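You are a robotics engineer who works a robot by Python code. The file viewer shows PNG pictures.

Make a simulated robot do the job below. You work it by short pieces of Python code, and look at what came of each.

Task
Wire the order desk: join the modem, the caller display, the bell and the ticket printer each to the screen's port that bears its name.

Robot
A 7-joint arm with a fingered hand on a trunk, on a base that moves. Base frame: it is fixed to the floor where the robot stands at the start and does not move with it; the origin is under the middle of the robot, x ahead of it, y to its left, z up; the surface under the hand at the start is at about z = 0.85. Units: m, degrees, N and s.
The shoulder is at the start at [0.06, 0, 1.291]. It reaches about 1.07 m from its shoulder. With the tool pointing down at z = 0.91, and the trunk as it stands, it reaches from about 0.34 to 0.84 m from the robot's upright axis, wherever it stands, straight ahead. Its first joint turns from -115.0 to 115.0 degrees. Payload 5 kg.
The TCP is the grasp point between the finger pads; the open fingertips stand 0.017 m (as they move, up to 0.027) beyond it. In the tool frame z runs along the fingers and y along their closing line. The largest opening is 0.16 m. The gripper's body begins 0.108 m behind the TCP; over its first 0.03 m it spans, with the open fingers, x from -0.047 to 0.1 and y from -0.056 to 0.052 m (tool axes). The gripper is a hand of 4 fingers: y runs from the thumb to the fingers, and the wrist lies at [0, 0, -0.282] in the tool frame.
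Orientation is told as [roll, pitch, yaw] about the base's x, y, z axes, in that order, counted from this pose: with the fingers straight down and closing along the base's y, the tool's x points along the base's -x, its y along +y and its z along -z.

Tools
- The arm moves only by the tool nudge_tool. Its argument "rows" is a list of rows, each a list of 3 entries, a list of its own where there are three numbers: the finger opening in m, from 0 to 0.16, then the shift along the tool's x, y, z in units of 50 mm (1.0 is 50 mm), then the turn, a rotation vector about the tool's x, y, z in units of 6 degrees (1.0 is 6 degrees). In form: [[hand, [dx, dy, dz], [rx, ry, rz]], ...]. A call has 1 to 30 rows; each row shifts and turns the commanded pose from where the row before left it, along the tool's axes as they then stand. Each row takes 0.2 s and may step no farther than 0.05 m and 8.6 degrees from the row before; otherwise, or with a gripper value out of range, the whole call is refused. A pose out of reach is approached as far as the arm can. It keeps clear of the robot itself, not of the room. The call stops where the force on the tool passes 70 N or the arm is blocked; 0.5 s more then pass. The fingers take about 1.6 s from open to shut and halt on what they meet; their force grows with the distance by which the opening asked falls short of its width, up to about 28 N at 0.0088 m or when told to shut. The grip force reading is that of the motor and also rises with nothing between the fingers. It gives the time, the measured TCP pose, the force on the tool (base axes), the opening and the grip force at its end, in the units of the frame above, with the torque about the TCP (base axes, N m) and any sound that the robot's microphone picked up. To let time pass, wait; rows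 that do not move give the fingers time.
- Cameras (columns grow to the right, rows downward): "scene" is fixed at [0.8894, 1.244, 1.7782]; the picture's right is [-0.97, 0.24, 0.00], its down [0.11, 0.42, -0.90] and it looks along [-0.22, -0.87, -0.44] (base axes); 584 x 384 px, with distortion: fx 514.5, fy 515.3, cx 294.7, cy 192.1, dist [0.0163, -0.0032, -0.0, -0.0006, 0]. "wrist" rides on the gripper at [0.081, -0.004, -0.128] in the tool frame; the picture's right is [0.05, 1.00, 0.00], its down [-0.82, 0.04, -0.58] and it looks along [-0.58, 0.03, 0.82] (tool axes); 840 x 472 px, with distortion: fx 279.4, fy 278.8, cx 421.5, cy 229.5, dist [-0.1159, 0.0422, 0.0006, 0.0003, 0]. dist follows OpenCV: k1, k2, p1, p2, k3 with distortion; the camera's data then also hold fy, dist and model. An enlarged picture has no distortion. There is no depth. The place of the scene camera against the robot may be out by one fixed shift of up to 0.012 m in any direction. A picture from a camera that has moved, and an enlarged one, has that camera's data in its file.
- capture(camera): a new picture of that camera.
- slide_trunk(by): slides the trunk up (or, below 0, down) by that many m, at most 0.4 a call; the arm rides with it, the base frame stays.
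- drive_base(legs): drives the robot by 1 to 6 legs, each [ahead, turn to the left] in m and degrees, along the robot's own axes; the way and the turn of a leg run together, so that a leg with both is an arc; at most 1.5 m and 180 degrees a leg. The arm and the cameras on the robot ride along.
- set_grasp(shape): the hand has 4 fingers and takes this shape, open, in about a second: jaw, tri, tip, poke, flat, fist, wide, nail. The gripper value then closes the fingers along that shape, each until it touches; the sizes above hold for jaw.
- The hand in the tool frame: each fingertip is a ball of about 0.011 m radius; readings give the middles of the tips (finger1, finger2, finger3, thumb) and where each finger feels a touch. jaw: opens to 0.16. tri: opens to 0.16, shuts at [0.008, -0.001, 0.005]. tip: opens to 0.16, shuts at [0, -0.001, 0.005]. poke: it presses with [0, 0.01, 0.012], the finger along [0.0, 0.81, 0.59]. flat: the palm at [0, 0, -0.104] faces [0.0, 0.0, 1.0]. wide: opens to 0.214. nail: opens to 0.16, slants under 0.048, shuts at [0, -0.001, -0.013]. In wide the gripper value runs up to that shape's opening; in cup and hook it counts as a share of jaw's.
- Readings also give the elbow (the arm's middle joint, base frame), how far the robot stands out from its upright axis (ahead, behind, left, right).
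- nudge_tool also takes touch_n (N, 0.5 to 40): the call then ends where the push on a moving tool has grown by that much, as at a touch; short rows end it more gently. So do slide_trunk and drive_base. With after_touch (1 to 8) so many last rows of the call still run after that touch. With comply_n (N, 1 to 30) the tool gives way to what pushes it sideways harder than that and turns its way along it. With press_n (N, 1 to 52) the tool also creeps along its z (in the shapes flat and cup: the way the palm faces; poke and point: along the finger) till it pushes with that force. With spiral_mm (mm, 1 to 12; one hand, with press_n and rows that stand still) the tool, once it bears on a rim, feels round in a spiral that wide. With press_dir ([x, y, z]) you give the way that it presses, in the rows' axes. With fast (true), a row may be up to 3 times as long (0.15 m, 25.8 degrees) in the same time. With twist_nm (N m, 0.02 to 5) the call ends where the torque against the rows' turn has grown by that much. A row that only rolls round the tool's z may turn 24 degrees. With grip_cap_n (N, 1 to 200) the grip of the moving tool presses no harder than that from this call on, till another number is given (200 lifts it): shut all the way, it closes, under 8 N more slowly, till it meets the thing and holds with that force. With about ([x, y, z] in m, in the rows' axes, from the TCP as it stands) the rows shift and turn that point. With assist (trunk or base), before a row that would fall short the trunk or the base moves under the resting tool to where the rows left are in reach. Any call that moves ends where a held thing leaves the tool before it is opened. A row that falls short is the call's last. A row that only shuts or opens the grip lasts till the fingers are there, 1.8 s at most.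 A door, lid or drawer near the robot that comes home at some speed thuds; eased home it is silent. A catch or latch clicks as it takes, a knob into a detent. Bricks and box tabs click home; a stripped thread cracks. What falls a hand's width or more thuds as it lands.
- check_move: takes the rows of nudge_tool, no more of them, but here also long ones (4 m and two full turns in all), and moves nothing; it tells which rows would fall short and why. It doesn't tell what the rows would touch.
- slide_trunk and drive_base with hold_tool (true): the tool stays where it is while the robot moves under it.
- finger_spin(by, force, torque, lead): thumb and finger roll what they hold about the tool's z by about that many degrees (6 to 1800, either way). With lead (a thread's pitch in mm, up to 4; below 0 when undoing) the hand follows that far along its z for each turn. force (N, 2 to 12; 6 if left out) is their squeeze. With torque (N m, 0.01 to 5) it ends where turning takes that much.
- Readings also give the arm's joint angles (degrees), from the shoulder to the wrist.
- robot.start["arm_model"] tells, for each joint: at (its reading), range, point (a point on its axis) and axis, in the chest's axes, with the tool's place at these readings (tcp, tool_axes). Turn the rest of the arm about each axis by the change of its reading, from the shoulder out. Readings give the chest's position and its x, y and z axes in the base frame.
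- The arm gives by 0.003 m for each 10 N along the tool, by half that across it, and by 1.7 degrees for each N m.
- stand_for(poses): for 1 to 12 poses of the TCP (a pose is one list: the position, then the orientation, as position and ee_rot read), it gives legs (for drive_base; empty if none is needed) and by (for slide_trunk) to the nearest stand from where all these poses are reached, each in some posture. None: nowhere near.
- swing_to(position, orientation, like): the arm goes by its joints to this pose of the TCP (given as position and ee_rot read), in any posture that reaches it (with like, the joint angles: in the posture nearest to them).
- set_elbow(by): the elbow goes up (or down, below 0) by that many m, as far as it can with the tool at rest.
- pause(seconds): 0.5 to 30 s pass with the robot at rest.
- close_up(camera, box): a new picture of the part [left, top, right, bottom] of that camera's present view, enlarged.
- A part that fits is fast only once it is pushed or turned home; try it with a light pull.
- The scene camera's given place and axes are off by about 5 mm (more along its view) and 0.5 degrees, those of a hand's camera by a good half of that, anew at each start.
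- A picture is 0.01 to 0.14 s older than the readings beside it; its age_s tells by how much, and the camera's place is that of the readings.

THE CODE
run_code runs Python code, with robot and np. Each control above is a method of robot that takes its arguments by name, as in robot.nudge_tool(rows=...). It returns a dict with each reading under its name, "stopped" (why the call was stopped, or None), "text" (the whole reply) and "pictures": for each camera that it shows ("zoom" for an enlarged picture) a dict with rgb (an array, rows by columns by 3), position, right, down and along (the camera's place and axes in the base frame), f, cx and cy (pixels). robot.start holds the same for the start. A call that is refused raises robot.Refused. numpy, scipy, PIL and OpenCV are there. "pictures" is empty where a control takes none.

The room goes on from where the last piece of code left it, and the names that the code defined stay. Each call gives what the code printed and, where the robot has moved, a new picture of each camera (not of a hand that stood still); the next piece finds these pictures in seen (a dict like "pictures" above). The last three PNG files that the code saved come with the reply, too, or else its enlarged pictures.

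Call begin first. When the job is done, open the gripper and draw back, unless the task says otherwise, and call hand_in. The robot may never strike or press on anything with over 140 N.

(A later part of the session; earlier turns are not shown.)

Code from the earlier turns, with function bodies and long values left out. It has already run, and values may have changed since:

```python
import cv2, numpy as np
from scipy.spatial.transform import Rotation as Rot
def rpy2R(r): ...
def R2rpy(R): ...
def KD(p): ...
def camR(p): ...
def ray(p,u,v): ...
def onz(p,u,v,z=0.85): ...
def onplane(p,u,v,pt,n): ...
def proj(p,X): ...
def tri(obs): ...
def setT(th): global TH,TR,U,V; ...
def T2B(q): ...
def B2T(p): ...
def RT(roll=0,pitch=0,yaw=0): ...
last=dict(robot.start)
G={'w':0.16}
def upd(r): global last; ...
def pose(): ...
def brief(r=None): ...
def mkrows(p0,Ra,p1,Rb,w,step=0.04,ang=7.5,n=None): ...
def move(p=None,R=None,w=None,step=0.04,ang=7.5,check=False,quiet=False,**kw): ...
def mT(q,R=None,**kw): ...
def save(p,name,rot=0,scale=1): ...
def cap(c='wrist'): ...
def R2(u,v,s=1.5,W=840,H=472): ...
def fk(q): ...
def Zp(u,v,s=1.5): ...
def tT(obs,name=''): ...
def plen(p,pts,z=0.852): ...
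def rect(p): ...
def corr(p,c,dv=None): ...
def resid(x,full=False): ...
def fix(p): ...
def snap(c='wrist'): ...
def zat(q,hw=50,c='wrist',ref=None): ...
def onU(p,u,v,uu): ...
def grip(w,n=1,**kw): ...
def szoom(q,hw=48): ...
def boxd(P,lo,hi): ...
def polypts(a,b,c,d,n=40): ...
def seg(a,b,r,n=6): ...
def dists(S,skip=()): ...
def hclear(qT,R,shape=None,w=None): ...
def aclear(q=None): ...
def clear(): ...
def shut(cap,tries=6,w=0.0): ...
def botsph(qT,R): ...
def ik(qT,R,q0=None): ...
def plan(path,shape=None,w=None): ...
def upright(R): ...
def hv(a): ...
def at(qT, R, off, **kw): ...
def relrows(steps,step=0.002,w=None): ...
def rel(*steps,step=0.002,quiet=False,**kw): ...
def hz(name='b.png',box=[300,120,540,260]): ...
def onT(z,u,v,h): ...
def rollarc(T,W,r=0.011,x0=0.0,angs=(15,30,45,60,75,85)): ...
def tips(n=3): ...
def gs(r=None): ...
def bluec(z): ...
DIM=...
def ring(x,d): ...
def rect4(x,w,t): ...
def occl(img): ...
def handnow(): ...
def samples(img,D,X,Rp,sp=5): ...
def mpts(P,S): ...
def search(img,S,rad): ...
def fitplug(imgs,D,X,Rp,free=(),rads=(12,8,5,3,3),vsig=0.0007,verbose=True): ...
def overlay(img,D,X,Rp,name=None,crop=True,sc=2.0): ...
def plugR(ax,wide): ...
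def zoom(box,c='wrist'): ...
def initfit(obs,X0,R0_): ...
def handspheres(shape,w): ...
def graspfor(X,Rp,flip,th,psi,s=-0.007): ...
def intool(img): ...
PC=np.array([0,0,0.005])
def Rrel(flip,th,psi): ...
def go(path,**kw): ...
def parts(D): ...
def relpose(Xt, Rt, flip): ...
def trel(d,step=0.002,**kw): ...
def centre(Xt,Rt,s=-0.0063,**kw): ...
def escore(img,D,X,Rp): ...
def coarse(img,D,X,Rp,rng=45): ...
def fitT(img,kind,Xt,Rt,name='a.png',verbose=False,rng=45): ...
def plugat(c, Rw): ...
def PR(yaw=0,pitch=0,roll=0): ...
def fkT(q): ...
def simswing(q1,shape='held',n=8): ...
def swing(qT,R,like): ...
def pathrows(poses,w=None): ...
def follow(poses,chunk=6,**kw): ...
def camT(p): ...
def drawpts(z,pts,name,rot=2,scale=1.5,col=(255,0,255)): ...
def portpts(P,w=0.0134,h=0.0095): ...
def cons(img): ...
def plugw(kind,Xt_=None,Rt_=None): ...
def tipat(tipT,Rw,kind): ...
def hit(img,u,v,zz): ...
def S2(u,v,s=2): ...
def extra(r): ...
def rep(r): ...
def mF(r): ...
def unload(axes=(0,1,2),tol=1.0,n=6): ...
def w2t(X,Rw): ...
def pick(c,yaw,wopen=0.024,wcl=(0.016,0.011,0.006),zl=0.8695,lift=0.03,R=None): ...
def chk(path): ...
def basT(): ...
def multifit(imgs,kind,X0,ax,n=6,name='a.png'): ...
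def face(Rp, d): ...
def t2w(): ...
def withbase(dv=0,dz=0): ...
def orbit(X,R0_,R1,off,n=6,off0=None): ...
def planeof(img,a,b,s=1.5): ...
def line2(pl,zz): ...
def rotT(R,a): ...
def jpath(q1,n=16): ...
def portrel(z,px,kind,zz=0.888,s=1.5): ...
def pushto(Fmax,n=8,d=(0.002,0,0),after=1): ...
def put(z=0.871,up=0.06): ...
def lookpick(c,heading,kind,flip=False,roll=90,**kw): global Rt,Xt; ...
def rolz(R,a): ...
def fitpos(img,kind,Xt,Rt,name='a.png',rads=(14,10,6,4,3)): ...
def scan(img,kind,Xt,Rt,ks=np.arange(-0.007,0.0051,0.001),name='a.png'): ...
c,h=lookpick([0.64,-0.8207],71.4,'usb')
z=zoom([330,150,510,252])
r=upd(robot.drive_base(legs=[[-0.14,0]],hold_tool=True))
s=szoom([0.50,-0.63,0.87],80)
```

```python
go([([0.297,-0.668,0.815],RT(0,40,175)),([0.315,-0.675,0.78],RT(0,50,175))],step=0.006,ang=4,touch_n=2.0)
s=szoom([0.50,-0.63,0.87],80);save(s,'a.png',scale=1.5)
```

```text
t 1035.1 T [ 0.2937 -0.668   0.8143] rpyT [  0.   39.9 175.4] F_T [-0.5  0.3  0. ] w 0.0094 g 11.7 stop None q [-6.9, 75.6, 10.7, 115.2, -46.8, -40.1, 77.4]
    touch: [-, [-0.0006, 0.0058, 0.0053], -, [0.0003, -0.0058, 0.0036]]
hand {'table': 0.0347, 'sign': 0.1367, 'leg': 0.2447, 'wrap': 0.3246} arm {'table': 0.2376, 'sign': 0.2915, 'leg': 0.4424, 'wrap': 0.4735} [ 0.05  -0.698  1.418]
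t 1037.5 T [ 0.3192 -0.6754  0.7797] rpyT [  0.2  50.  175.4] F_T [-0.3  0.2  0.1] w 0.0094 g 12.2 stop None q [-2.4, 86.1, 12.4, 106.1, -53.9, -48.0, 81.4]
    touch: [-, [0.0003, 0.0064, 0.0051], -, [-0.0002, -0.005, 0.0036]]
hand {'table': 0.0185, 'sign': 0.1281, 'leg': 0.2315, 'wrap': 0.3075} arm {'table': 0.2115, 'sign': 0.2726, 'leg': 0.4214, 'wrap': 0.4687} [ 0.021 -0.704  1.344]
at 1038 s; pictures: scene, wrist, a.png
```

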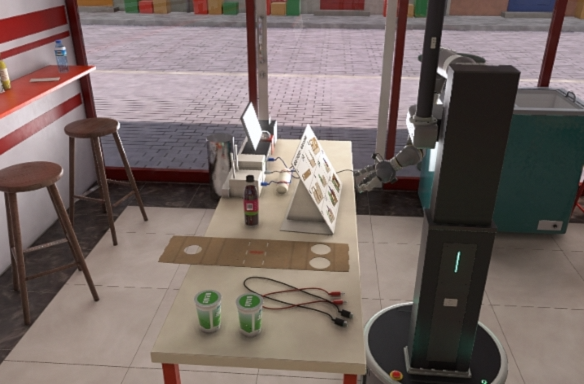

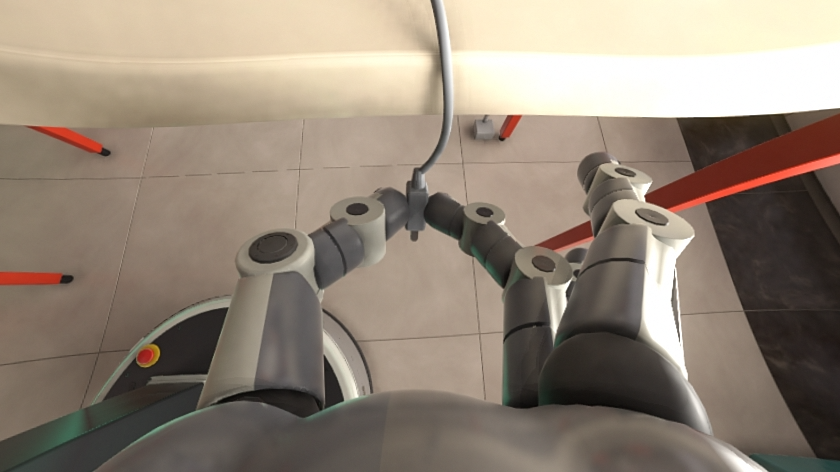

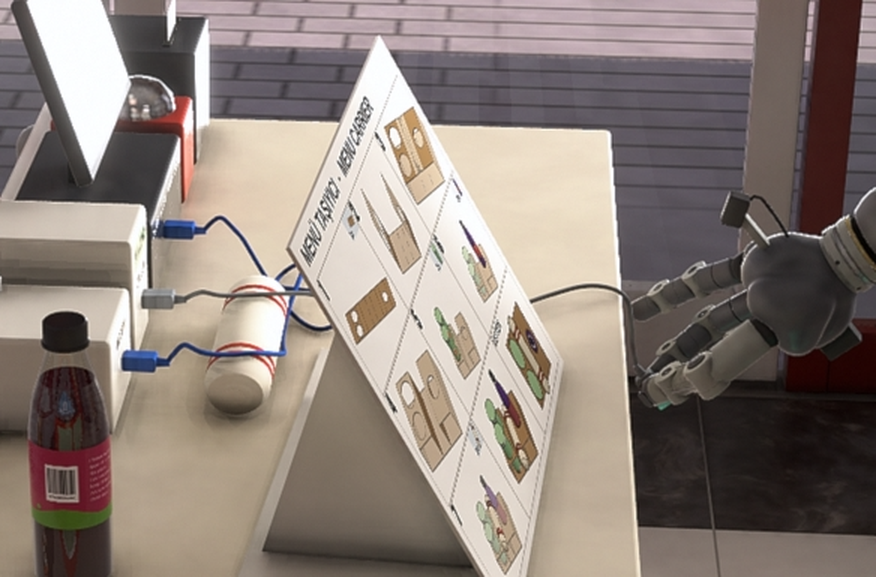

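```python
ok=go([([0.325,-0.682,0.76],RT(0,52,175))],step=0.003,ang=4,touch_n=1.8)
r=grip(G['w'],3);print(mF(r))
s=szoom([0.50,-0.63,0.87],80);save(s,'a.png',scale=1.5)
for w_ in (0.010,0.013,0.017,0.024,0.04): r=grip(w_,2)
trel([0,0,-0.05],step=0.005)
upd(robot.pause(seconds=3))
s=szoom([0.34,-0.68,0.79],40);save(s,'b.png',scale=1.5)
```

```text
t 1039.7 T [ 0.3232 -0.6832  0.7604] rpyT [ -0.2  52.3 174.7] F_T [-0.4 -0.   2.4] w 0.0094 g 12.0 stop None q [-1.3, 90.2, 12.8, 101.3, -57.0, -49.2, 83.9]
    touch: [-, [0.0001, 0.0058, 0.0052], -, [-0.0002, -0.0062, 0.0039]]
hand {'table': 0.0307, 'sign': 0.1354, 'leg': 0.2235, 'wrap': 0.3108} arm {'table': 0.2041, 'sign': 0.2687, 'leg': 0.4115, 'wrap': 0.4679} [ 0.014 -0.702  1.316]
[0.5283 0.3444 1.65  ]
t 1047.4 T [ 0.2833 -0.6784  0.7914] rpyT [ -0.2  52.1 174.6] F_T [0.4 1.  0.5] w 0.0388 g 0.0 stop None q [2.0, 86.1, 10.4, 106.8, -59.0, -51.5, 84.3]
at 1050 s; pictures: scene, wrist, a.png, b.png
```

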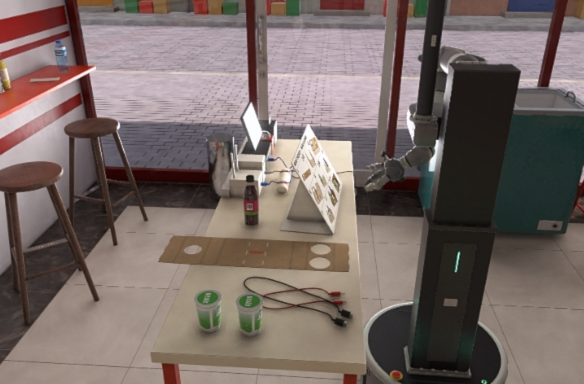

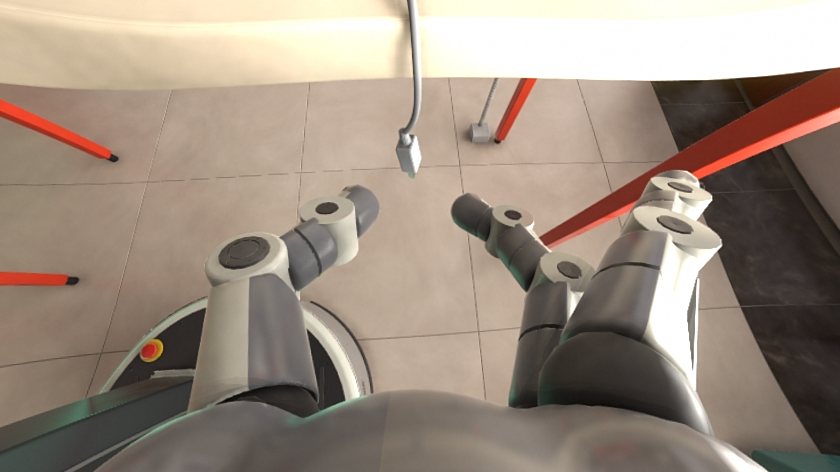

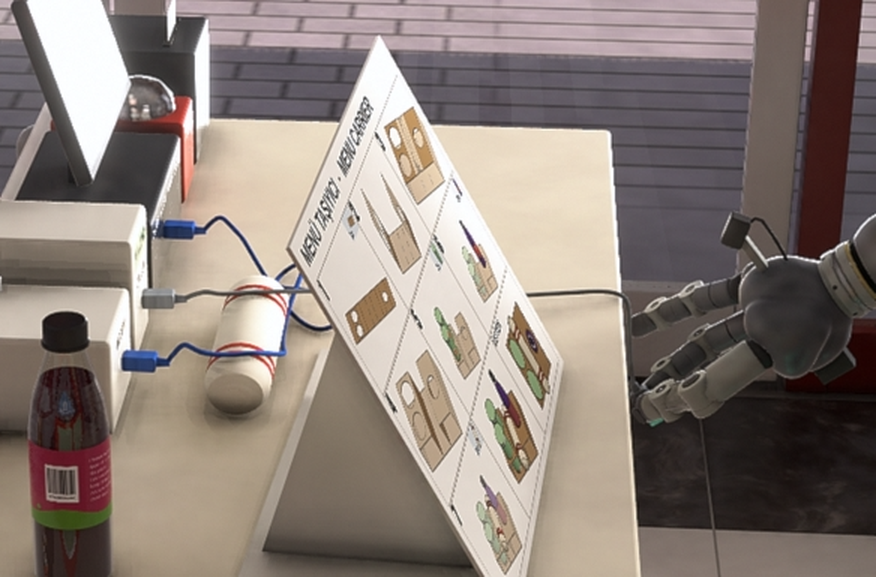

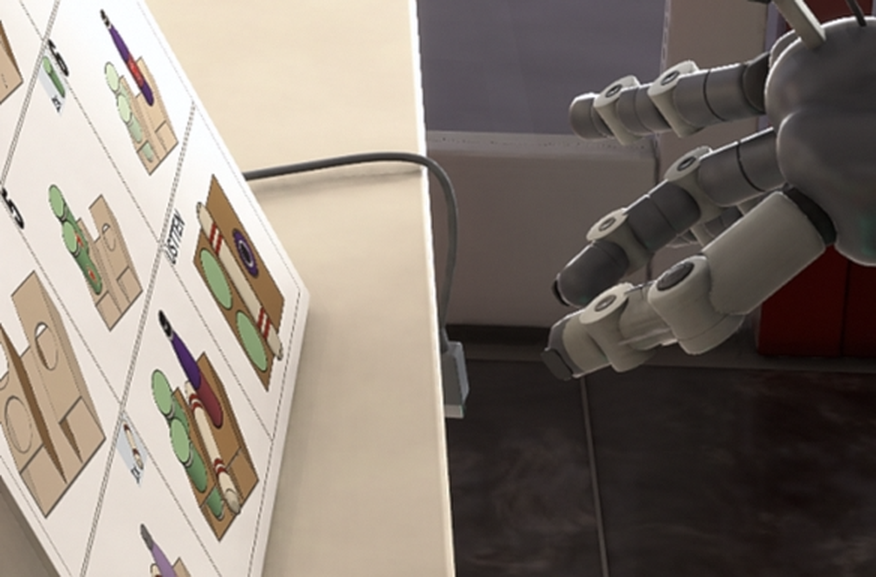

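```python
p=snap();c=hit(p,409,157,0.765);print(c)
z1=zat(c,hw=55)
X1,R1=multifit([z1],'usb',T2B(c),T2B([-0.2,0,-1]),name='a.png');save(z1,'b.png',scale=1.3)
print(B2T(R1[:,2]))
```

```text
[ 0.335  -0.6771  0.765 ]
0.74 [ 0.3421 -0.6774  0.7573] [-0.19 -0.17 -0.97] [ 0.94 -0.3  -0.13]
0.74 [ 0.3421 -0.6774  0.7573] [-0.19 -0.17 -0.97] [ 0.94 -0.3  -0.13]
0.41 [ 0.3391 -0.6774  0.7582] [-0.35 -0.18 -0.92] [-0.78 -0.49  0.39]
[-0.2711 -0.9379  0.2166]
at 1050 s; pictures: a.png, b.png
```

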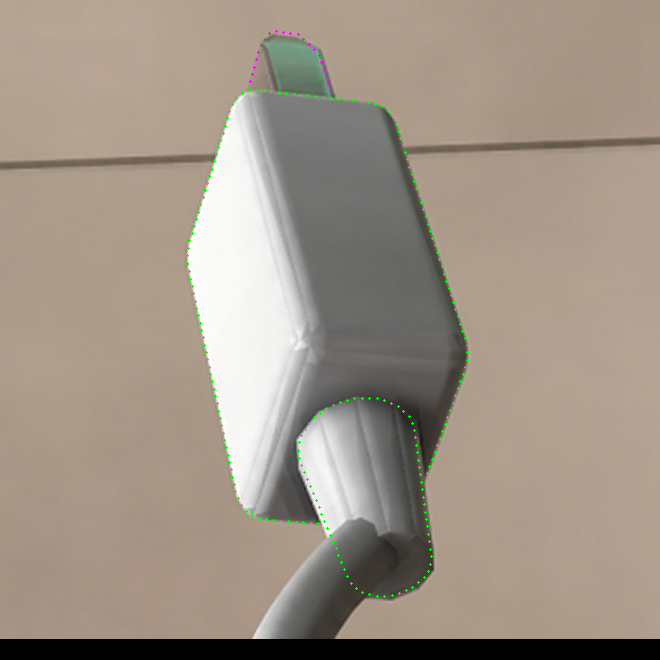

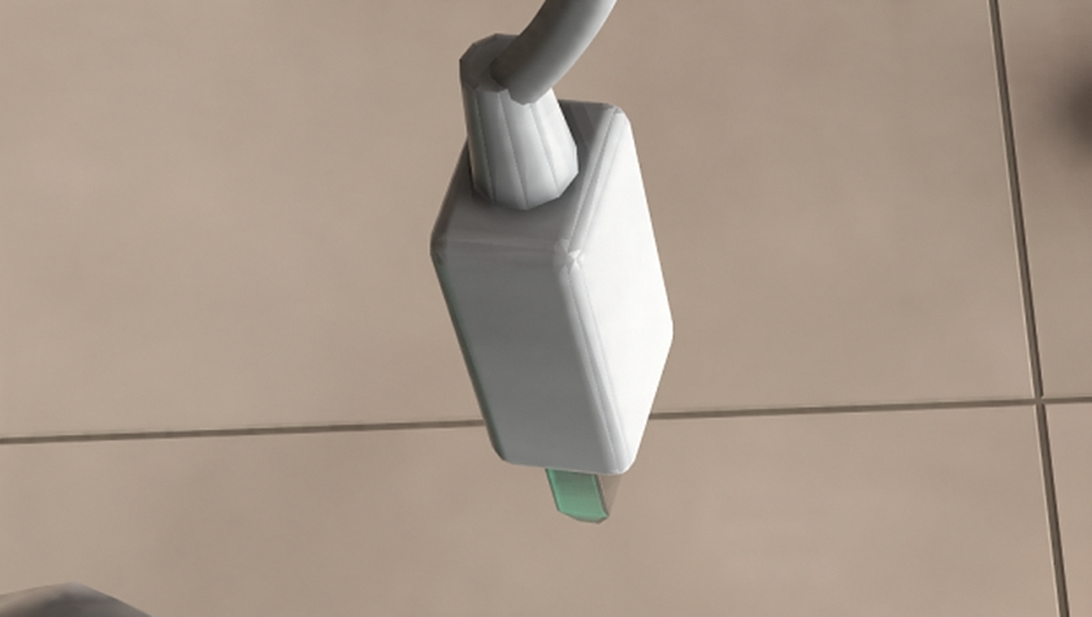

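```python
print(PC,last['fingertips'])
XA,RA=X1,R1
def spin(Rp,a): return Rp@Rot.from_euler('x',a,degrees=True).as_matrix()
for sp in (0,10,20):
  for th in (0,10,15,20,25):
    for psi in (0,8):
        q,R=graspfor(XA,spin(RA,sp),True,th,psi,s=-0.0065);print(sp,th,psi,q.round(3),B2T(R[:,2]).round(2),{k:v for k,v in list(hclear(q,R,'tip',0.024).items())[:2]})
print('port')
for th in (5,10,15,20,25):
    for psi,yw in ((0,0),(4,-4),(4,-8)):
        Rw=PR(yw,0,0);Xh=T2B([0.739+0.007,-0.6522,0.888])-Rw[:,0]*0.022
        q,R=graspfor(Xh,Rw,True,th,psi,s=-0.0065);print(th,psi,yw,q.round(3),R2rpy(TR.T@R).round(0),hclear(q,R,'tip',0.012))
```

```text
[0.    0.    0.005] [[0.0299, 0.1241, -0.0141], [0.0011, 0.0299, 0.0056], [-0.0305, 0.1248, -0.0152], [0.0001, -0.0331, 0.0052]]
0 0 0 [ 0.342 -0.681  0.765] [ 0.21  0.95 -0.21] {'table': -0.01, 'leg': 0.1039}
0 0 8 [ 0.342 -0.681  0.765] [ 0.22  0.96 -0.2 ] {'table': -0.0078, 'leg': 0.1039}
0 10 0 [ 0.342 -0.681  0.765] [ 0.18  0.91 -0.37] {'table': -0.0201, 'leg': 0.1129}
0 10 8 [ 0.343 -0.681  0.765] [ 0.16  0.92 -0.36] {'table': -0.024, 'leg': 0.1076}
0 15 0 [ 0.343 -0.681  0.766] [ 0.16  0.88 -0.45] {'table': -0.0233, 'leg': 0.1233}
0 15 8 [ 0.343 -0.681  0.766] [ 0.12  0.89 -0.44] {'table': -0.0287, 'leg': 0.1158}
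0 20 0 [ 0.343 -0.68   0.766] [ 0.13  0.84 -0.53] {'table': -0.0267, 'leg': 0.1367}
0 20 8 [ 0.343 -0.681  0.766] [ 0.09  0.86 -0.51] {'table': -0.0336, 'leg': 0.1275}
0 25 0 [ 0.343 -0.68   0.767] [ 0.11  0.8  -0.6 ] {'table': -0.0275, 'leg': 0.1524}
0 25 8 [ 0.343 -0.68   0.767] [ 0.06  0.82 -0.58] {'table': -0.034, 'leg': 0.142}
10 0 0 [ 0.341 -0.681  0.765] [ 0.38  0.9  -0.23] {'table': 0.0107, 'leg': 0.1421}
10 0 8 [ 0.341 -0.681  0.765] [ 0.38  0.9  -0.22] {'table': 0.0112, 'leg': 0.1423}
10 10 0 [ 0.342 -0.681  0.766] [ 0.34  0.85 -0.39] {'table': 0.0032, 'leg': 0.1487}
10 10 8 [ 0.342 -0.681  0.766] [ 0.32  0.87 -0.38] {'table': -0.0005, 'leg': 0.1426}
10 15 0 [ 0.342 -0.68   0.766] [ 0.31  0.82 -0.47] {'table': -0.004, 'sign': 0.1556}
10 15 8 [ 0.342 -0.68   0.766] [ 0.28  0.84 -0.46] {'table': -0.0057, 'sign': 0.1468}
10 20 0 [ 0.342 -0.68   0.766] [ 0.29  0.79 -0.55] {'table': -0.0104, 'sign': 0.1539}
10 20 8 [ 0.342 -0.68   0.766] [ 0.25  0.81 -0.53] {'table': -0.0112, 'sign': 0.1449}
10 25 0 [ 0.342 -0.68   0.767] [ 0.26  0.74 -0.62] {'table': -0.014, 'sign': 0.1523}
10 25 8 [ 0.342 -0.68   0.767] [ 0.21  0.77 -0.6 ] {'table': -0.0167, 'sign': 0.1432}
20 0 0 [ 0.341 -0.68   0.765] [ 0.53  0.81 -0.24] {'table': 0.0249, 'sign': 0.15}
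20 0 8 [ 0.341 -0.68   0.765] [ 0.53  0.81 -0.24] {'table': 0.033, 'sign': 0.1415}
20 10 0 [ 0.341 -0.68   0.766] [ 0.49  0.77 -0.41] {'table': 0.0104, 'sign': 0.1456}
20 10 8 [ 0.341 -0.68   0.766] [ 0.47  0.79 -0.4 ] {'table': 0.0182, 'sign': 0.1369}
20 15 0 [ 0.341 -0.68   0.766] [ 0.46  0.74 -0.49] {'table': 0.0034, 'sign': 0.1437}
20 15 8 [ 0.341 -0.68   0.766] [ 0.43  0.77 -0.47] {'table': 0.0106, 'sign': 0.1348}
20 20 0 [ 0.341 -0.68   0.766] [ 0.43  0.71 -0.56] {'table': -0.0033, 'sign': 0.1418}
20 20 8 [ 0.341 -0.68   0.766] [ 0.39  0.74 -0.55] {'table': 0.0031, 'sign': 0.1328}
20 25 0 [ 0.341 -0.68   0.767] [ 0.4   0.67 -0.63] {'table': -0.0095, 'sign': 0.1402}
20 25 8 [ 0.342 -0.68   0.767] [ 0.35  0.71 -0.61] {'table': -0.0033, 'sign': 0.1311}
port
5 0 0 [ 0.717 -0.652  0.893] [  3.   5. 180.] {'screen': -0.0135, 'panel': -0.0023, 'caller': 0.0147, 'table': 0.0218}
5 4 -4 [ 0.717 -0.65   0.893] [  3.   5. 172.] {'screen': -0.0043, 'panel': -0.0032, 'caller': 0.0055, 'table': 0.0218}
5 4 -8 [ 0.717 -0.648  0.893] [  3.   5. 168.] {'panel': -0.0035, 'caller': 0.0007, 'screen': 0.0012, 'table': 0.0218}
10 0 0 [ 0.717 -0.652  0.893] [  3.  10. 180.] {'screen': -0.0123, 'panel': 0.012, 'caller': 0.0199, 'table': 0.0216}
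10 4 -4 [ 0.717 -0.65   0.893] [  4.  10. 172.] {'screen': -0.0012, 'caller': 0.0106, 'panel': 0.0109, 'table': 0.0216}
10 4 -8 [ 0.717 -0.648  0.893] [  3.  10. 168.] {'screen': 0.0044, 'caller': 0.0058, 'panel': 0.0106, 'table': 0.0216}
15 0 0 [ 0.716 -0.652  0.893] [  3.  15. 180.] {'screen': -0.0108, 'table': 0.0214, 'caller': 0.0235, 'panel': 0.0264}
15 4 -4 [ 0.716 -0.65   0.893] [  4.  15. 172.] {'screen': 0.0004, 'caller': 0.0157, 'table': 0.0214, 'panel': 0.0251}
15 4 -8 [ 0.717 -0.648  0.893] [  3.  15. 168.] {'screen': 0.007, 'caller': 0.0108, 'table': 0.0214, 'panel': 0.0247}
20 0 0 [ 0.716 -0.652  0.893] [  3.  20. 180.] {'screen': -0.0108, 'table': 0.0213, 'caller': 0.0253, 'wrap': 0.0331}
20 4 -4 [ 0.716 -0.65   0.893] [  4.  20. 172.] {'screen': 0.0017, 'caller': 0.0194, 'table': 0.0213, 'wrap': 0.0368}
20 4 -8 [ 0.716 -0.648  0.893] [  3.  20. 168.] {'screen': 0.0083, 'caller': 0.0157, 'table': 0.0213, 'panel': 0.0386}
25 0 0 [ 0.715 -0.652  0.893] [  3.  25. 180.] {'screen': -0.0101, 'table': 0.0207, 'caller': 0.027, 'wrap': 0.031}
25 4 -4 [ 0.716 -0.65   0.893] [  4.  25. 172.] {'screen': 0.0032, 'table': 0.0207, 'caller': 0.0209, 'wrap': 0.0346}
25 4 -8 [ 0.716 -0.647  0.893] [  4.  25. 168.] {'screen': 0.0083, 'caller': 0.0174, 'table': 0.0207, 'wrap': 0.0367}
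at 1050 s; pictures: none, as the robot has not moved
```

```python
R=RT(0,56,166);q=B2T(X1)-TR.T@R@PC
qa_=q-TR.T@R@np.array([0,0,0.035])
path2=[([0.305,-0.66,0.80],RT(0,45,172)),([0.30,-0.60,0.80],RT(0,45,172)),([0.325,-0.595,0.745],RT(0,54,170))]
plan([(qa_,R),(q,R)]+path2,w=0.03)
go([(qa_,R)],step=0.008,w=0.034)
z2=zat(B2T(X1),hw=60);X2,R2_=multifit([z2],'usb',X1,R1[:,0],name='a.png')
```

```text
[ 0.31  -0.669  0.78 ] err 0.0 [  4.  92.  14. 107. -45. -57.  76.] H {'table': 0.0422, 'sign': 0.1228, 'leg': 0.2494, 'wrap': 0.3083} A {'table': 0.2223, 'sign': 0.2729, 'leg': 0.4613, 'wrap': 0.4828}
[ 0.338 -0.676  0.76 ] err 0.0 [  1.  95.  16. 102. -44. -55.  76.] H {'table': 0.0308, 'sign': 0.109, 'leg': 0.2342, 'wrap': 0.2895} A {'table': 0.1898, 'sign': 0.2431, 'leg': 0.4363, 'wrap': 0.453}
[ 0.305 -0.66   0.8  ] err 0.0 [ -4.  82.  13. 114. -42. -46.  74.] H {'table': 0.0306, 'sign': 0.1185, 'leg': 0.2514, 'wrap': 0.3111} A {'table': 0.2255, 'sign': 0.2765, 'leg': 0.4504, 'wrap': 0.4701}
[ 0.3 -0.6  0.8] err 0.0 [ -5.  84.  12. 120. -33. -54.  66.] H {'table': 0.0356, 'sign': 0.103, 'leg': 0.3104, 'wrap': 0.3145} A {'table': 0.2298, 'sign': 0.2709, 'wrap': 0.4741, 'leg': 0.5009}
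[ 0.325 -0.595  0.745] err 0.0 [ -2.  98.  13. 108. -39. -61.  70.] H {'table': 0.0452, 'sign': 0.1145, 'wrap': 0.3053, 'leg': 0.3127} A {'table': 0.1985, 'sign': 0.2434, 'wrap': 0.4629, 'leg': 0.4949}
t 1052.1 T [ 0.3109 -0.6702  0.7798] rpyT [  0.   55.8 166.2] F_T [ 0.8 -0.5  1.5] w 0.035 g 0.0 stop None q [4.4, 92.4, 15.0, 107.4, -45.7, -55.9, 74.9]
hand {'table': 0.0408, 'sign': 0.1216, 'leg': 0.2479, 'wrap': 0.3067} arm {'table': 0.2215, 'sign': 0.2723, 'leg': 0.4595, 'wrap': 0.4817} [-0.024 -0.701  1.308]
0.74 [ 0.3421 -0.678   0.7573] [-0.19 -0.17 -0.97] [ 0.95 -0.3  -0.13]
0.74 [ 0.3421 -0.678   0.7573] [-0.19 -0.17 -0.97] [ 0.95 -0.3  -0.13]
0.38 [ 0.3372 -0.6759  0.7667] [-0.13 -0.12 -0.98] [-0.97 -0.19  0.15]
at 1052 s; pictures: scene, wrist, a.png
```

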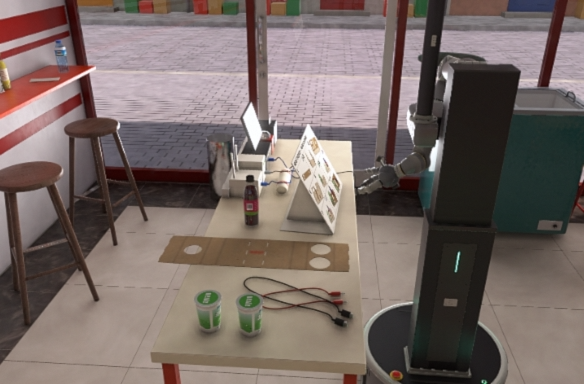

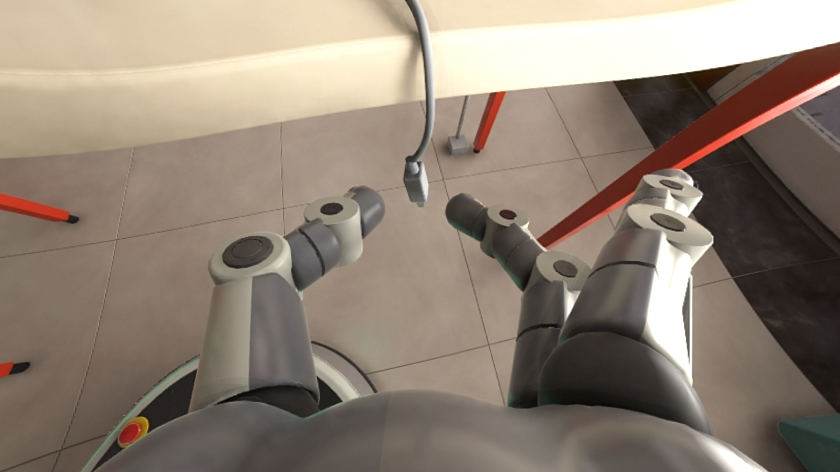

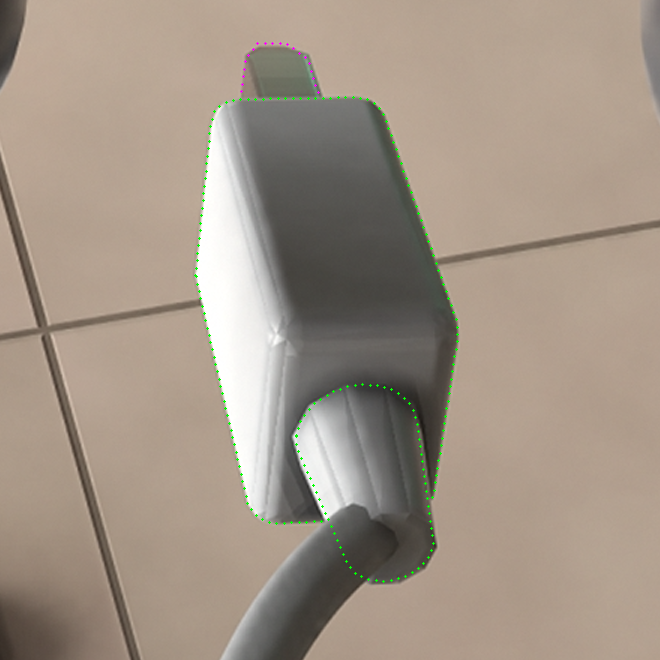

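```python
q=B2T(X2)-TR.T@R@PC
go([(q,R)],step=0.004,touch_n=2)
for w_ in (0.022,0.016,0.012,0.006): r=grip(w_,2)
brief(r)
ok=go([([0.315,-0.66,0.815],RT(0,45,170)),([0.31,-0.585,0.815],RT(0,45,168))],step=0.006,touch_n=2.5)
if ok: ok=go([([0.333,-0.585,0.748],RT(0,55,166))],step=0.004,touch_n=1.8)
s=szoom([0.50,-0.63,0.87],80);save(s,'a.png',scale=1.5)
```

```text
t 1054.4 T [ 0.3376 -0.6763  0.7599] rpyT [  0.2  56.2 166.3] F_T [ 0.1 -0.7 -0.4] w 0.035 g 0.0 stop None q [2.3, 95.8, 16.9, 102.5, -44.7, -54.5, 74.7]
hand {'table': 0.031, 'sign': 0.1089, 'leg': 0.2344, 'wrap': 0.289} arm {'table': 0.1909, 'sign': 0.2441, 'leg': 0.4372, 'wrap': 0.4542} [-0.008 -0.698  1.286]
t 1059.2 T [ 0.3373 -0.676   0.7597] rpyT [  0.2  56.2 166.3] F_T [0.  0.6 0. ] w 0.0109 g 16.5 stop None q [2.3, 95.8, 16.9, 102.5, -44.7, -54.5, 74.7]
    touch: [-, [0.0, 0.0064, 0.0052], -, [0.0012, -0.0061, 0.0032]]
t 1062.2 T [ 0.3145 -0.6605  0.8142] rpyT [  0.1  44.8 169.8] F_T [-0.3  0.3 -0.4] w 0.0108 g 15.0 stop None q [-3.0, 80.5, 15.1, 115.8, -37.2, -45.3, 70.1]
    touch: [-, [0.0006, 0.006, 0.0045], -, [0.0007, -0.0059, 0.0027]]
hand {'table': 0.0244, 'sign': 0.1118, 'leg': 0.2509, 'wrap': 0.3007} arm {'table': 0.2234, 'sign': 0.2711, 'leg': 0.4554, 'wrap': 0.4612} [ 0.027 -0.703  1.391]
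t 1065.9 T [ 0.3114 -0.5845  0.8158] rpyT [ -0.1  45.3 168. ] F_T [ 0.5 -0.2 -0.7] w 0.0108 g 15.7 stop None q [-4.0, 83.2, 15.4, 125.3, -23.5, -56.9, 61.5]
    touch: [-, [-0.0006, 0.0057, 0.0053], -, [0.001, -0.0056, 0.0028]]
hand {'table': 0.0259, 'sign': 0.0847, 'wrap': 0.3, 'leg': 0.3264} arm {'table': 0.2281, 'sign': 0.2667, 'wrap': 0.4663, 'leg': 0.5234} [ 0.032 -0.704  1.367]
t 1070.1 T [ 0.3322 -0.5882  0.7494] rpyT [  0.6  54.9 166.2] F_T [-0.5 -0.4  1. ] w 0.0108 g 15.3 stop None q [-0.4, 99.8, 15.0, 110.5, -32.5, -64.5, 65.7]
    touch: [-, [-0.0001, 0.0059, 0.0047], -, [0.0012, -0.0065, 0.0035]]
hand {'table': 0.0418, 'sign': 0.1062, 'wrap': 0.2972, 'leg': 0.3216} arm {'table': 0.1904, 'sign': 0.2356, 'wrap': 0.4546, 'leg': 0.5137} [ 0.009 -0.691  1.257]
at 1070 s; pictures: scene, wrist, a.png
```

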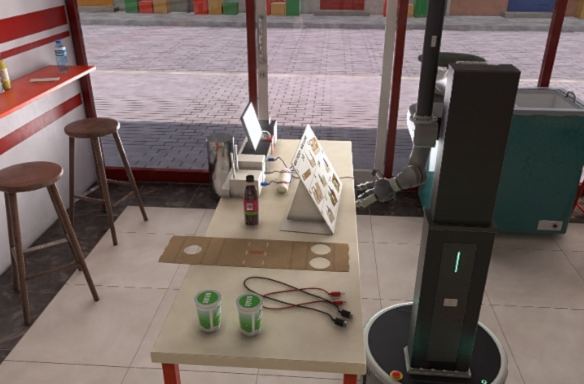

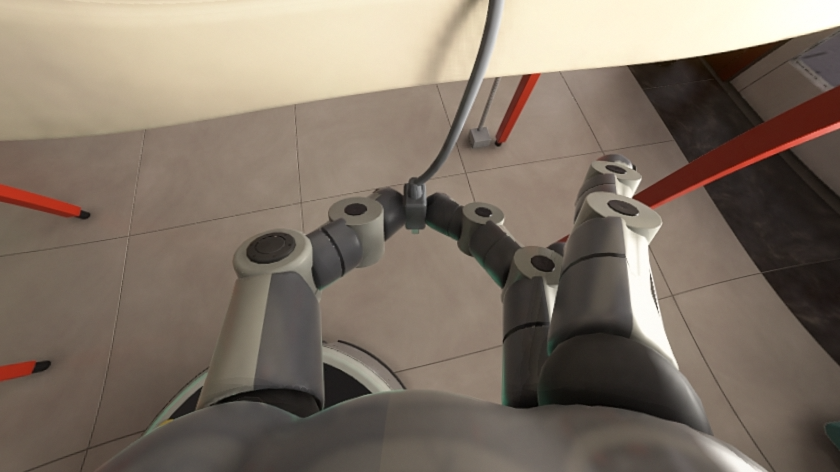

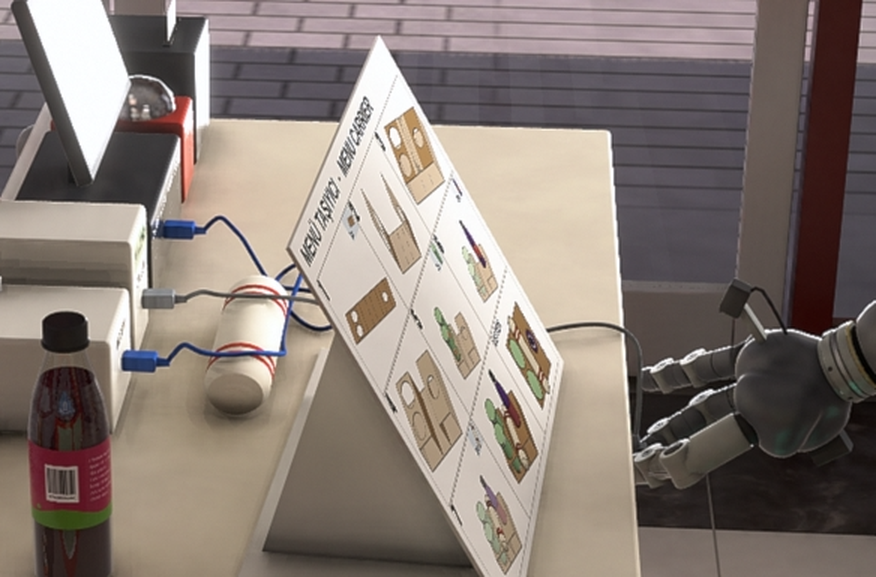

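```python
r=rel([0.002,-0.008,-0.009],step=0.002,touch_n=1.6)
for w_ in (0.010,0.013,0.017,0.024,0.04): r=grip(w_,2)
trel([0,0,-0.045],step=0.005)
upd(robot.pause(seconds=3))
z1=zat([0.342,-0.605,0.737],hw=75)
X1,R1=multifit([z1],'usb',T2B([0.342,-0.605,0.737]),T2B([-0.19,-0.17,-1]),name='a.png');save(z1,'b.png',scale=1.0)
```

```text
t 1072.0 T [ 0.3337 -0.5932  0.741 ] rpyT [  0.5  54.9 166.2] F_T [ 0.2 -0.9  0.8] w 0.0108 g 15.4 stop None q [-0.8, 100.6, 15.1, 108.3, -33.4, -63.5, 66.6]
    touch: [-, [0.0003, 0.0062, 0.0044], -, [0.0016, -0.0058, 0.0025]]
t 1079.3 T [ 0.2996 -0.5844  0.7665] rpyT [  0.4  54.8 166.4] F_T [-0.  -0.2  0.2] w 0.0398 g 0.0 stop None q [2.6, 97.1, 12.4, 114.8, -34.8, -66.3, 66.2]
0.54 [ 0.3394 -0.6011  0.7497] [-0.04 -0.14 -0.99] [ 0.91 -0.42  0.02]
0.52 [ 0.3456 -0.6033  0.7375] [-0.04 -0.13 -0.99] [ 0.85 -0.53  0.04]
0.38 [ 0.3496 -0.605   0.7275] [-0.19 -0.06 -0.98] [-0.17 -0.98  0.1 ]
at 1082 s; pictures: scene, wrist, a.png, b.png
```

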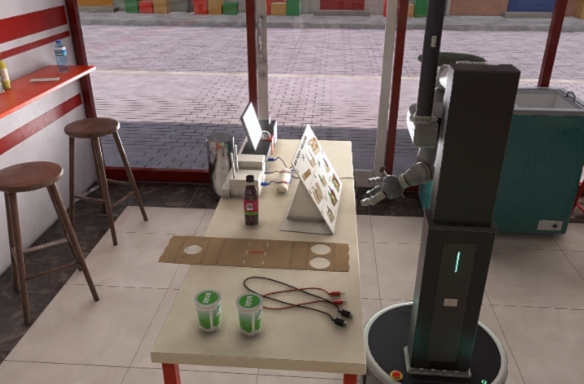

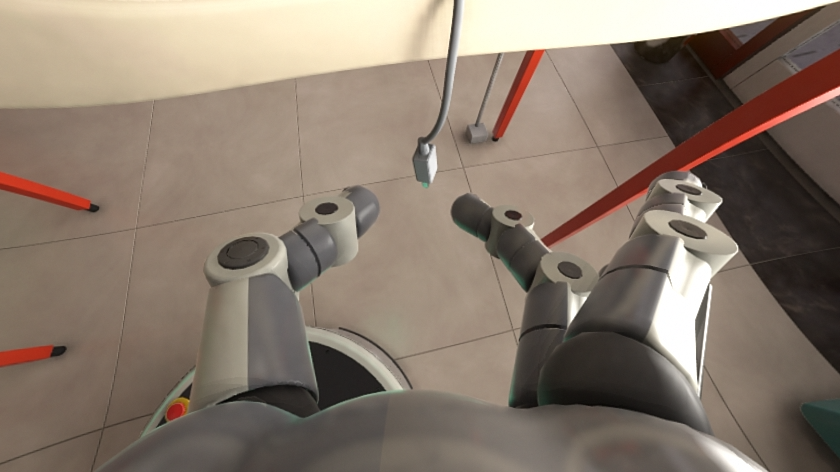

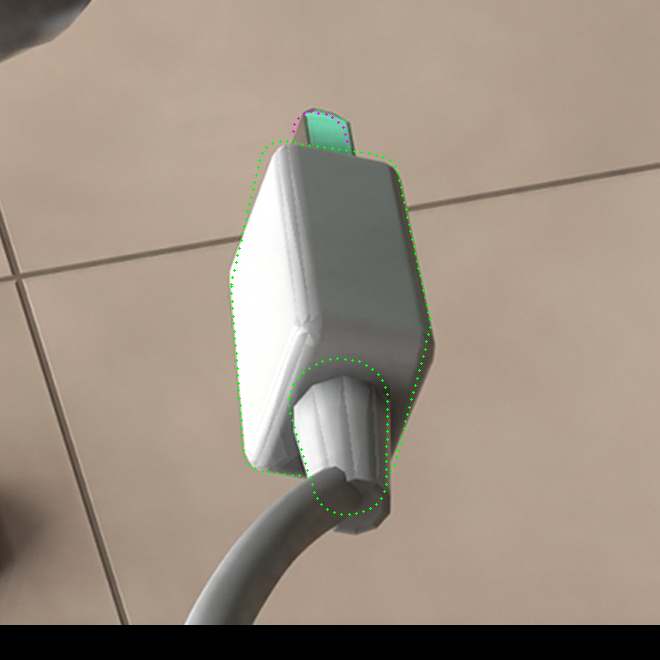

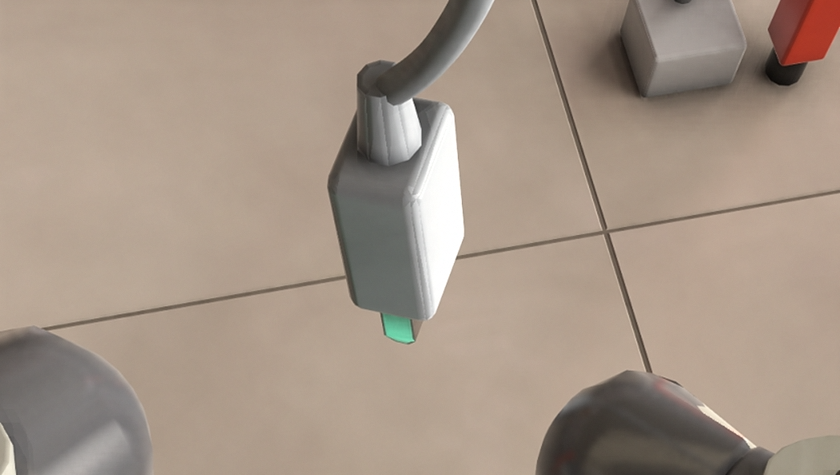

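```python
go([([0.25,-0.66,0.78],RT(0,60,205))],step=0.015,ang=6)
z2=zat([0.344,-0.603,0.74],hw=55)
X1,R1=multifit([z1,z2],'usb',T2B([0.344,-0.603,0.74]),T2B([-0.1,-0.15,-1]),n=8,name='a.png');overlay(z1,DIM['usb'],X1,R1,'b.png',sc=1.5);print(B2T(R1[:,2]))
```

```text
t 1084.2 T [ 0.2496 -0.6619  0.7783] rpyT [   0.    60.2 -155. ] F_T [-0.2  0.3  0.5] w 0.0403 g 0.1 stop None q [-5.6, 92.0, -1.6, 84.3, -90.7, -74.3, 113.9]
hand {'table': 0.0421, 'sign': 0.185, 'leg': 0.2569, 'wrap': 0.3434} arm {'table': 0.2713, 'sign': 0.3749, 'leg': 0.3855, 'wrap': 0.5577} [ 0.033 -0.7    1.307]
0.79 [ 0.3441 -0.6019  0.7424] [-0.14 -0.13 -0.98] [ 0.86 -0.51 -0.06]
0.79 [ 0.3441 -0.6019  0.7424] [-0.14 -0.13 -0.98] [ 0.86 -0.51 -0.06]
0.79 [ 0.3441 -0.6019  0.7424] [-0.14 -0.13 -0.98] [-0.86  0.51  0.06]
[-0.4939 -0.8506  0.1806]
at 1084 s; pictures: scene, wrist, a.png, b.png
```

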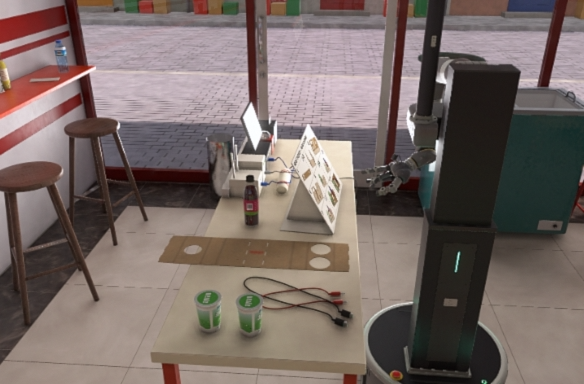

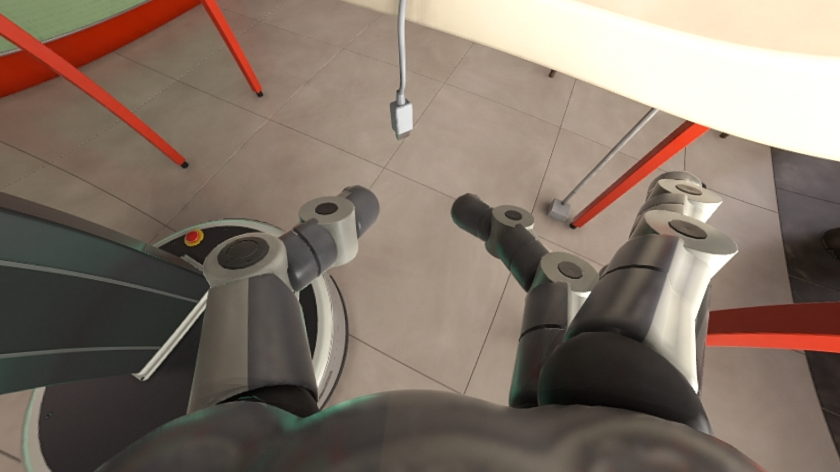

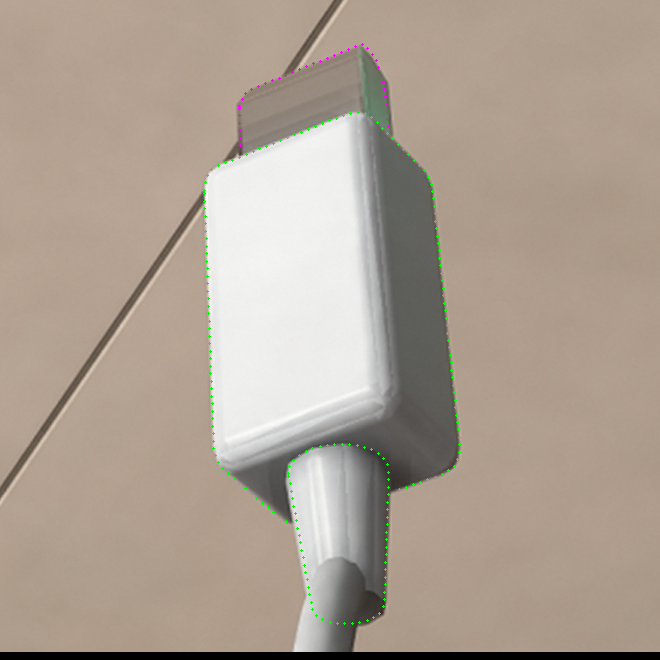

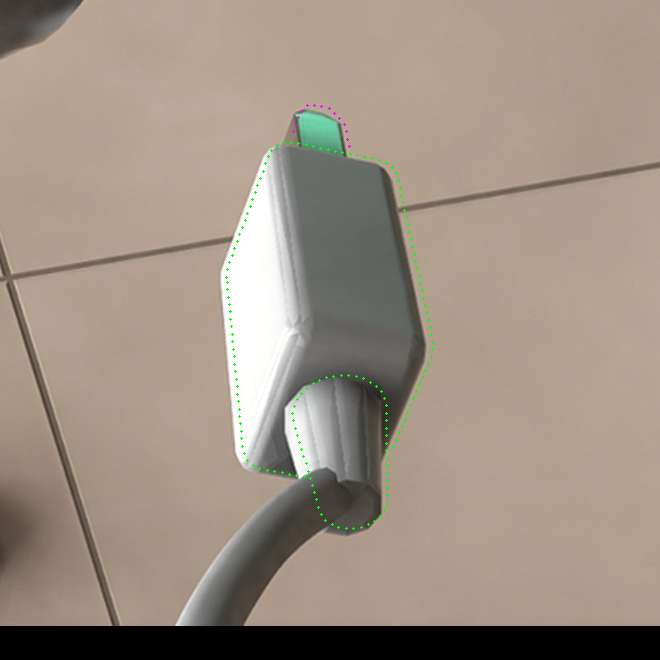

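```python
XA,RA=X1,R1
for th in (10,15,20,25):
    for psi in (5,10):
        q,R=graspfor(XA,RA,True,th,psi,s=-0.0065);print(th,psi,q.round(3),B2T(R[:,2]).round(2),{k:v for k,v in list(hclear(q,R,'tip',0.026).items())[:2]})
q,R=graspfor(XA,RA,True,18,10,s=-0.0065)
qb=q-TR.T@R[:,2]*0.05
R0_=pose()[1];pc=[0.23,-0.68,0.78]
for sg in (1,-1):
    print('sg',sg);plan([(pc,R0_)]+[(pc,rolz(R0_,sg*a)) for a in (45,90,135,180)]+[(qb,R),(q,R)],w=0.026)
with withbase(dv=-0.065):
    plan([(pc,R0_)]+[(pc,rolz(R0_,-a)) for a in (60,120,180)]+[(qb,R),(q,R)],w=0.026)
```

```text
10 5 [ 0.343 -0.605  0.75 ] [ 0.4   0.85 -0.34] {'table': 0.0115, 'sign': 0.12}
10 10 [ 0.343 -0.605  0.75 ] [ 0.39  0.86 -0.33] {'table': 0.0103, 'sign': 0.1202}
15 5 [ 0.343 -0.605  0.751] [ 0.37  0.83 -0.42] {'table': 0.0056, 'sign': 0.1201}
15 10 [ 0.343 -0.605  0.751] [ 0.35  0.84 -0.41] {'table': 0.0028, 'sign': 0.1202}
20 5 [ 0.343 -0.605  0.751] [ 0.34  0.8  -0.49] {'table': 0.0007, 'sign': 0.1202}
20 10 [ 0.343 -0.605  0.751] [ 0.31  0.82 -0.48] {'table': -0.0031, 'sign': 0.1189}
25 5 [ 0.344 -0.605  0.752] [ 0.3   0.77 -0.57] {'table': -0.0044, 'sign': 0.1203}
25 10 [ 0.344 -0.605  0.752] [ 0.28  0.79 -0.55] {'table': -0.009, 'sign': 0.1159}
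sg 1
[ 0.23 -0.68  0.78] err 0.0 [ -4.  92.  -3.  82. -92. -77. 117.] H {'table': 0.0608, 'sign': 0.2087, 'leg': 0.2484, 'wrap': 0.3678} A {'table': 0.2905, 'leg': 0.3907, 'sign': 0.4006, 'wrap': 0.581}
[ 0.23 -0.68  0.78] err 0.0 [ -4.  92.  -3.  82. -92. -77. 162.] H {'table': 0.1107, 'sign': 0.1962, 'leg': 0.2646, 'wrap': 0.3887} A {'table': 0.2905, 'leg': 0.3908, 'sign': 0.4006, 'wrap': 0.581}
[ 0.23 -0.68  0.78] err 83.2 [  8.  88.   8. 101. -90. -51. 172.] H {'table': 0.0987, 'sign': 0.1949, 'leg': 0.2889, 'wrap': 0.3798} A {'table': 0.2949, 'sign': 0.3637, 'leg': 0.4534, 'wrap': 0.5622}
[ 0.23 -0.68  0.78] err 0.0 [ 43. 114.  51.  82. -49.  58.  93.] H {'table': 0.0971, 'sign': 0.2041, 'leg': 0.3193, 'wrap': 0.3802} A {'table': 0.2906, 'leg': 0.3909, 'sign': 0.4006, 'wrap': 0.581}
[ 0.23 -0.68  0.78] err 0.0 [ 39. 109.  46.  82. -35.  54. 131.] H {'table': 0.1056, 'sign': 0.1952, 'leg': 0.3034, 'wrap': 0.3901} A {'table': 0.2906, 'leg': 0.3909, 'sign': 0.4006, 'wrap': 0.581}
[ 0.327 -0.647  0.774] err 0.0 [ -6. 114.  45.  38. -46. 103. 114.] H {'table': 0.0087, 'sign': 0.1349, 'leg': 0.1933, 'wrap': 0.2855} A {'table': 0.0685, 'leg': 0.16, 'sign': 0.3126, 'wrap': 0.4141}
[ 0.343 -0.605  0.751] err 0.0 [ -6. 116.  46.  44. -44.  95. 119.] H {'table': -0.0008, 'sign': 0.1201, 'leg': 0.2141, 'wrap': 0.2657} A {'table': 0.0455, 'leg': 0.175, 'sign': 0.266, 'wrap': 0.3772}
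sg -1
[ 0.23 -0.68  0.78] err 0.0 [ -4.  92.  -3.  82. -92. -77. 117.] H {'table': 0.0608, 'sign': 0.2087, 'leg': 0.2484, 'wrap': 0.3678} A {'table': 0.2905, 'leg': 0.3907, 'sign': 0.4006, 'wrap': 0.581}
[ 0.23 -0.68  0.78] err 0.0 [ -4.  92.  -2.  82. -93. -76.  72.] H {'table': 0.0513, 'sign': 0.1802, 'leg': 0.2672, 'wrap': 0.3383} A {'table': 0.2905, 'leg': 0.3907, 'sign': 0.4006, 'wrap': 0.5809}
[ 0.23 -0.68  0.78] err 0.0 [ -3.  92.  -2.  82. -94. -76.  27.] H {'table': 0.0584, 'sign': 0.1532, 'leg': 0.3329, 'wrap': 0.3377} A {'table': 0.2905, 'leg': 0.3908, 'sign': 0.4006, 'wrap': 0.5809}
[ 0.23 -0.68  0.78] err 0.0 [ -2.  92.  -1.  82. -95. -75. -18.] H {'table': 0.0928, 'sign': 0.1553, 'leg': 0.3256, 'wrap': 0.3634} A {'table': 0.2905, 'leg': 0.3908, 'sign': 0.4005, 'wrap': 0.5809}
[ 0.23 -0.68  0.78] err 0.0 [ -1.  92.   0.  82. -97. -74. -63.] H {'table': 0.1056, 'sign': 0.1952, 'leg': 0.3034, 'wrap': 0.3901} A {'table': 0.2905, 'leg': 0.3908, 'sign': 0.4005, 'wrap': 0.5809}
[ 0.327 -0.647  0.774] err 0.0 [ -23.  108.    0.   38. -107. -108.  -16.] H {'table': 0.0087, 'sign': 0.1349, 'leg': 0.1933, 'wrap': 0.2855} A {'table': 0.0684, 'leg': 0.16, 'sign': 0.3126, 'wrap': 0.4141}
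[ 0.343 -0.605  0.751] err 0.0 [ -26.  108.   -0.   44. -107. -101.  -22.] H {'table': -0.0008, 'sign': 0.1201, 'leg': 0.2141, 'wrap': 0.2657} A {'table': 0.0454, 'leg': 0.175, 'sign': 0.266, 'wrap': 0.3771}
[ 0.23 -0.68  0.78] err 0.0 [ -5.  91.  -3.  93. -89. -72. 105.] H {'table': 0.0608, 'sign': 0.2087, 'leg': 0.2484, 'wrap': 0.3678} A {'table': 0.2905, 'leg': 0.3907, 'sign': 0.4006, 'wrap': 0.581}
[ 0.23 -0.68  0.78] err 0.0 [ -5.  91.  -3.  93. -88. -73.  45.] H {'table': 0.0508, 'sign': 0.1656, 'leg': 0.2925, 'wrap': 0.3384} A {'table': 0.2905, 'leg': 0.3907, 'sign': 0.4006, 'wrap': 0.5809}
[ 0.23 -0.68  0.78] err 0.0 [ -6.  91.  -3.  93. -87. -73. -15.] H {'table': 0.0792, 'sign': 0.1534, 'leg': 0.3383, 'wrap': 0.3504} A {'table': 0.2905, 'leg': 0.3908, 'sign': 0.4005, 'wrap': 0.5809}
[ 0.23 -0.68  0.78] err 0.0 [ -6.  91.  -4.  93. -86. -74. -75.] H {'table': 0.1056, 'sign': 0.1952, 'leg': 0.3034, 'wrap': 0.3901} A {'table': 0.2905, 'leg': 0.3908, 'sign': 0.4006, 'wrap': 0.5809}
[ 0.327 -0.647  0.774] err 0.0 [ -29.  100.   -6.   59. -102.  -97.  -31.] H {'table': 0.0087, 'sign': 0.1349, 'leg': 0.1933, 'wrap': 0.2855} A {'table': 0.0684, 'leg': 0.16, 'sign': 0.3126, 'wrap': 0.4141}
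[ 0.343 -0.605  0.751] err 0.0 [ -33.  102.   -5.   62. -101.  -91.  -35.] H {'table': -0.0008, 'sign': 0.1201, 'leg': 0.2141, 'wrap': 0.2657} A {'table': 0.0454, 'leg': 0.175, 'sign': 0.266, 'wrap': 0.3771}
at 1084 s; pictures: none, as the robot has not moved
```

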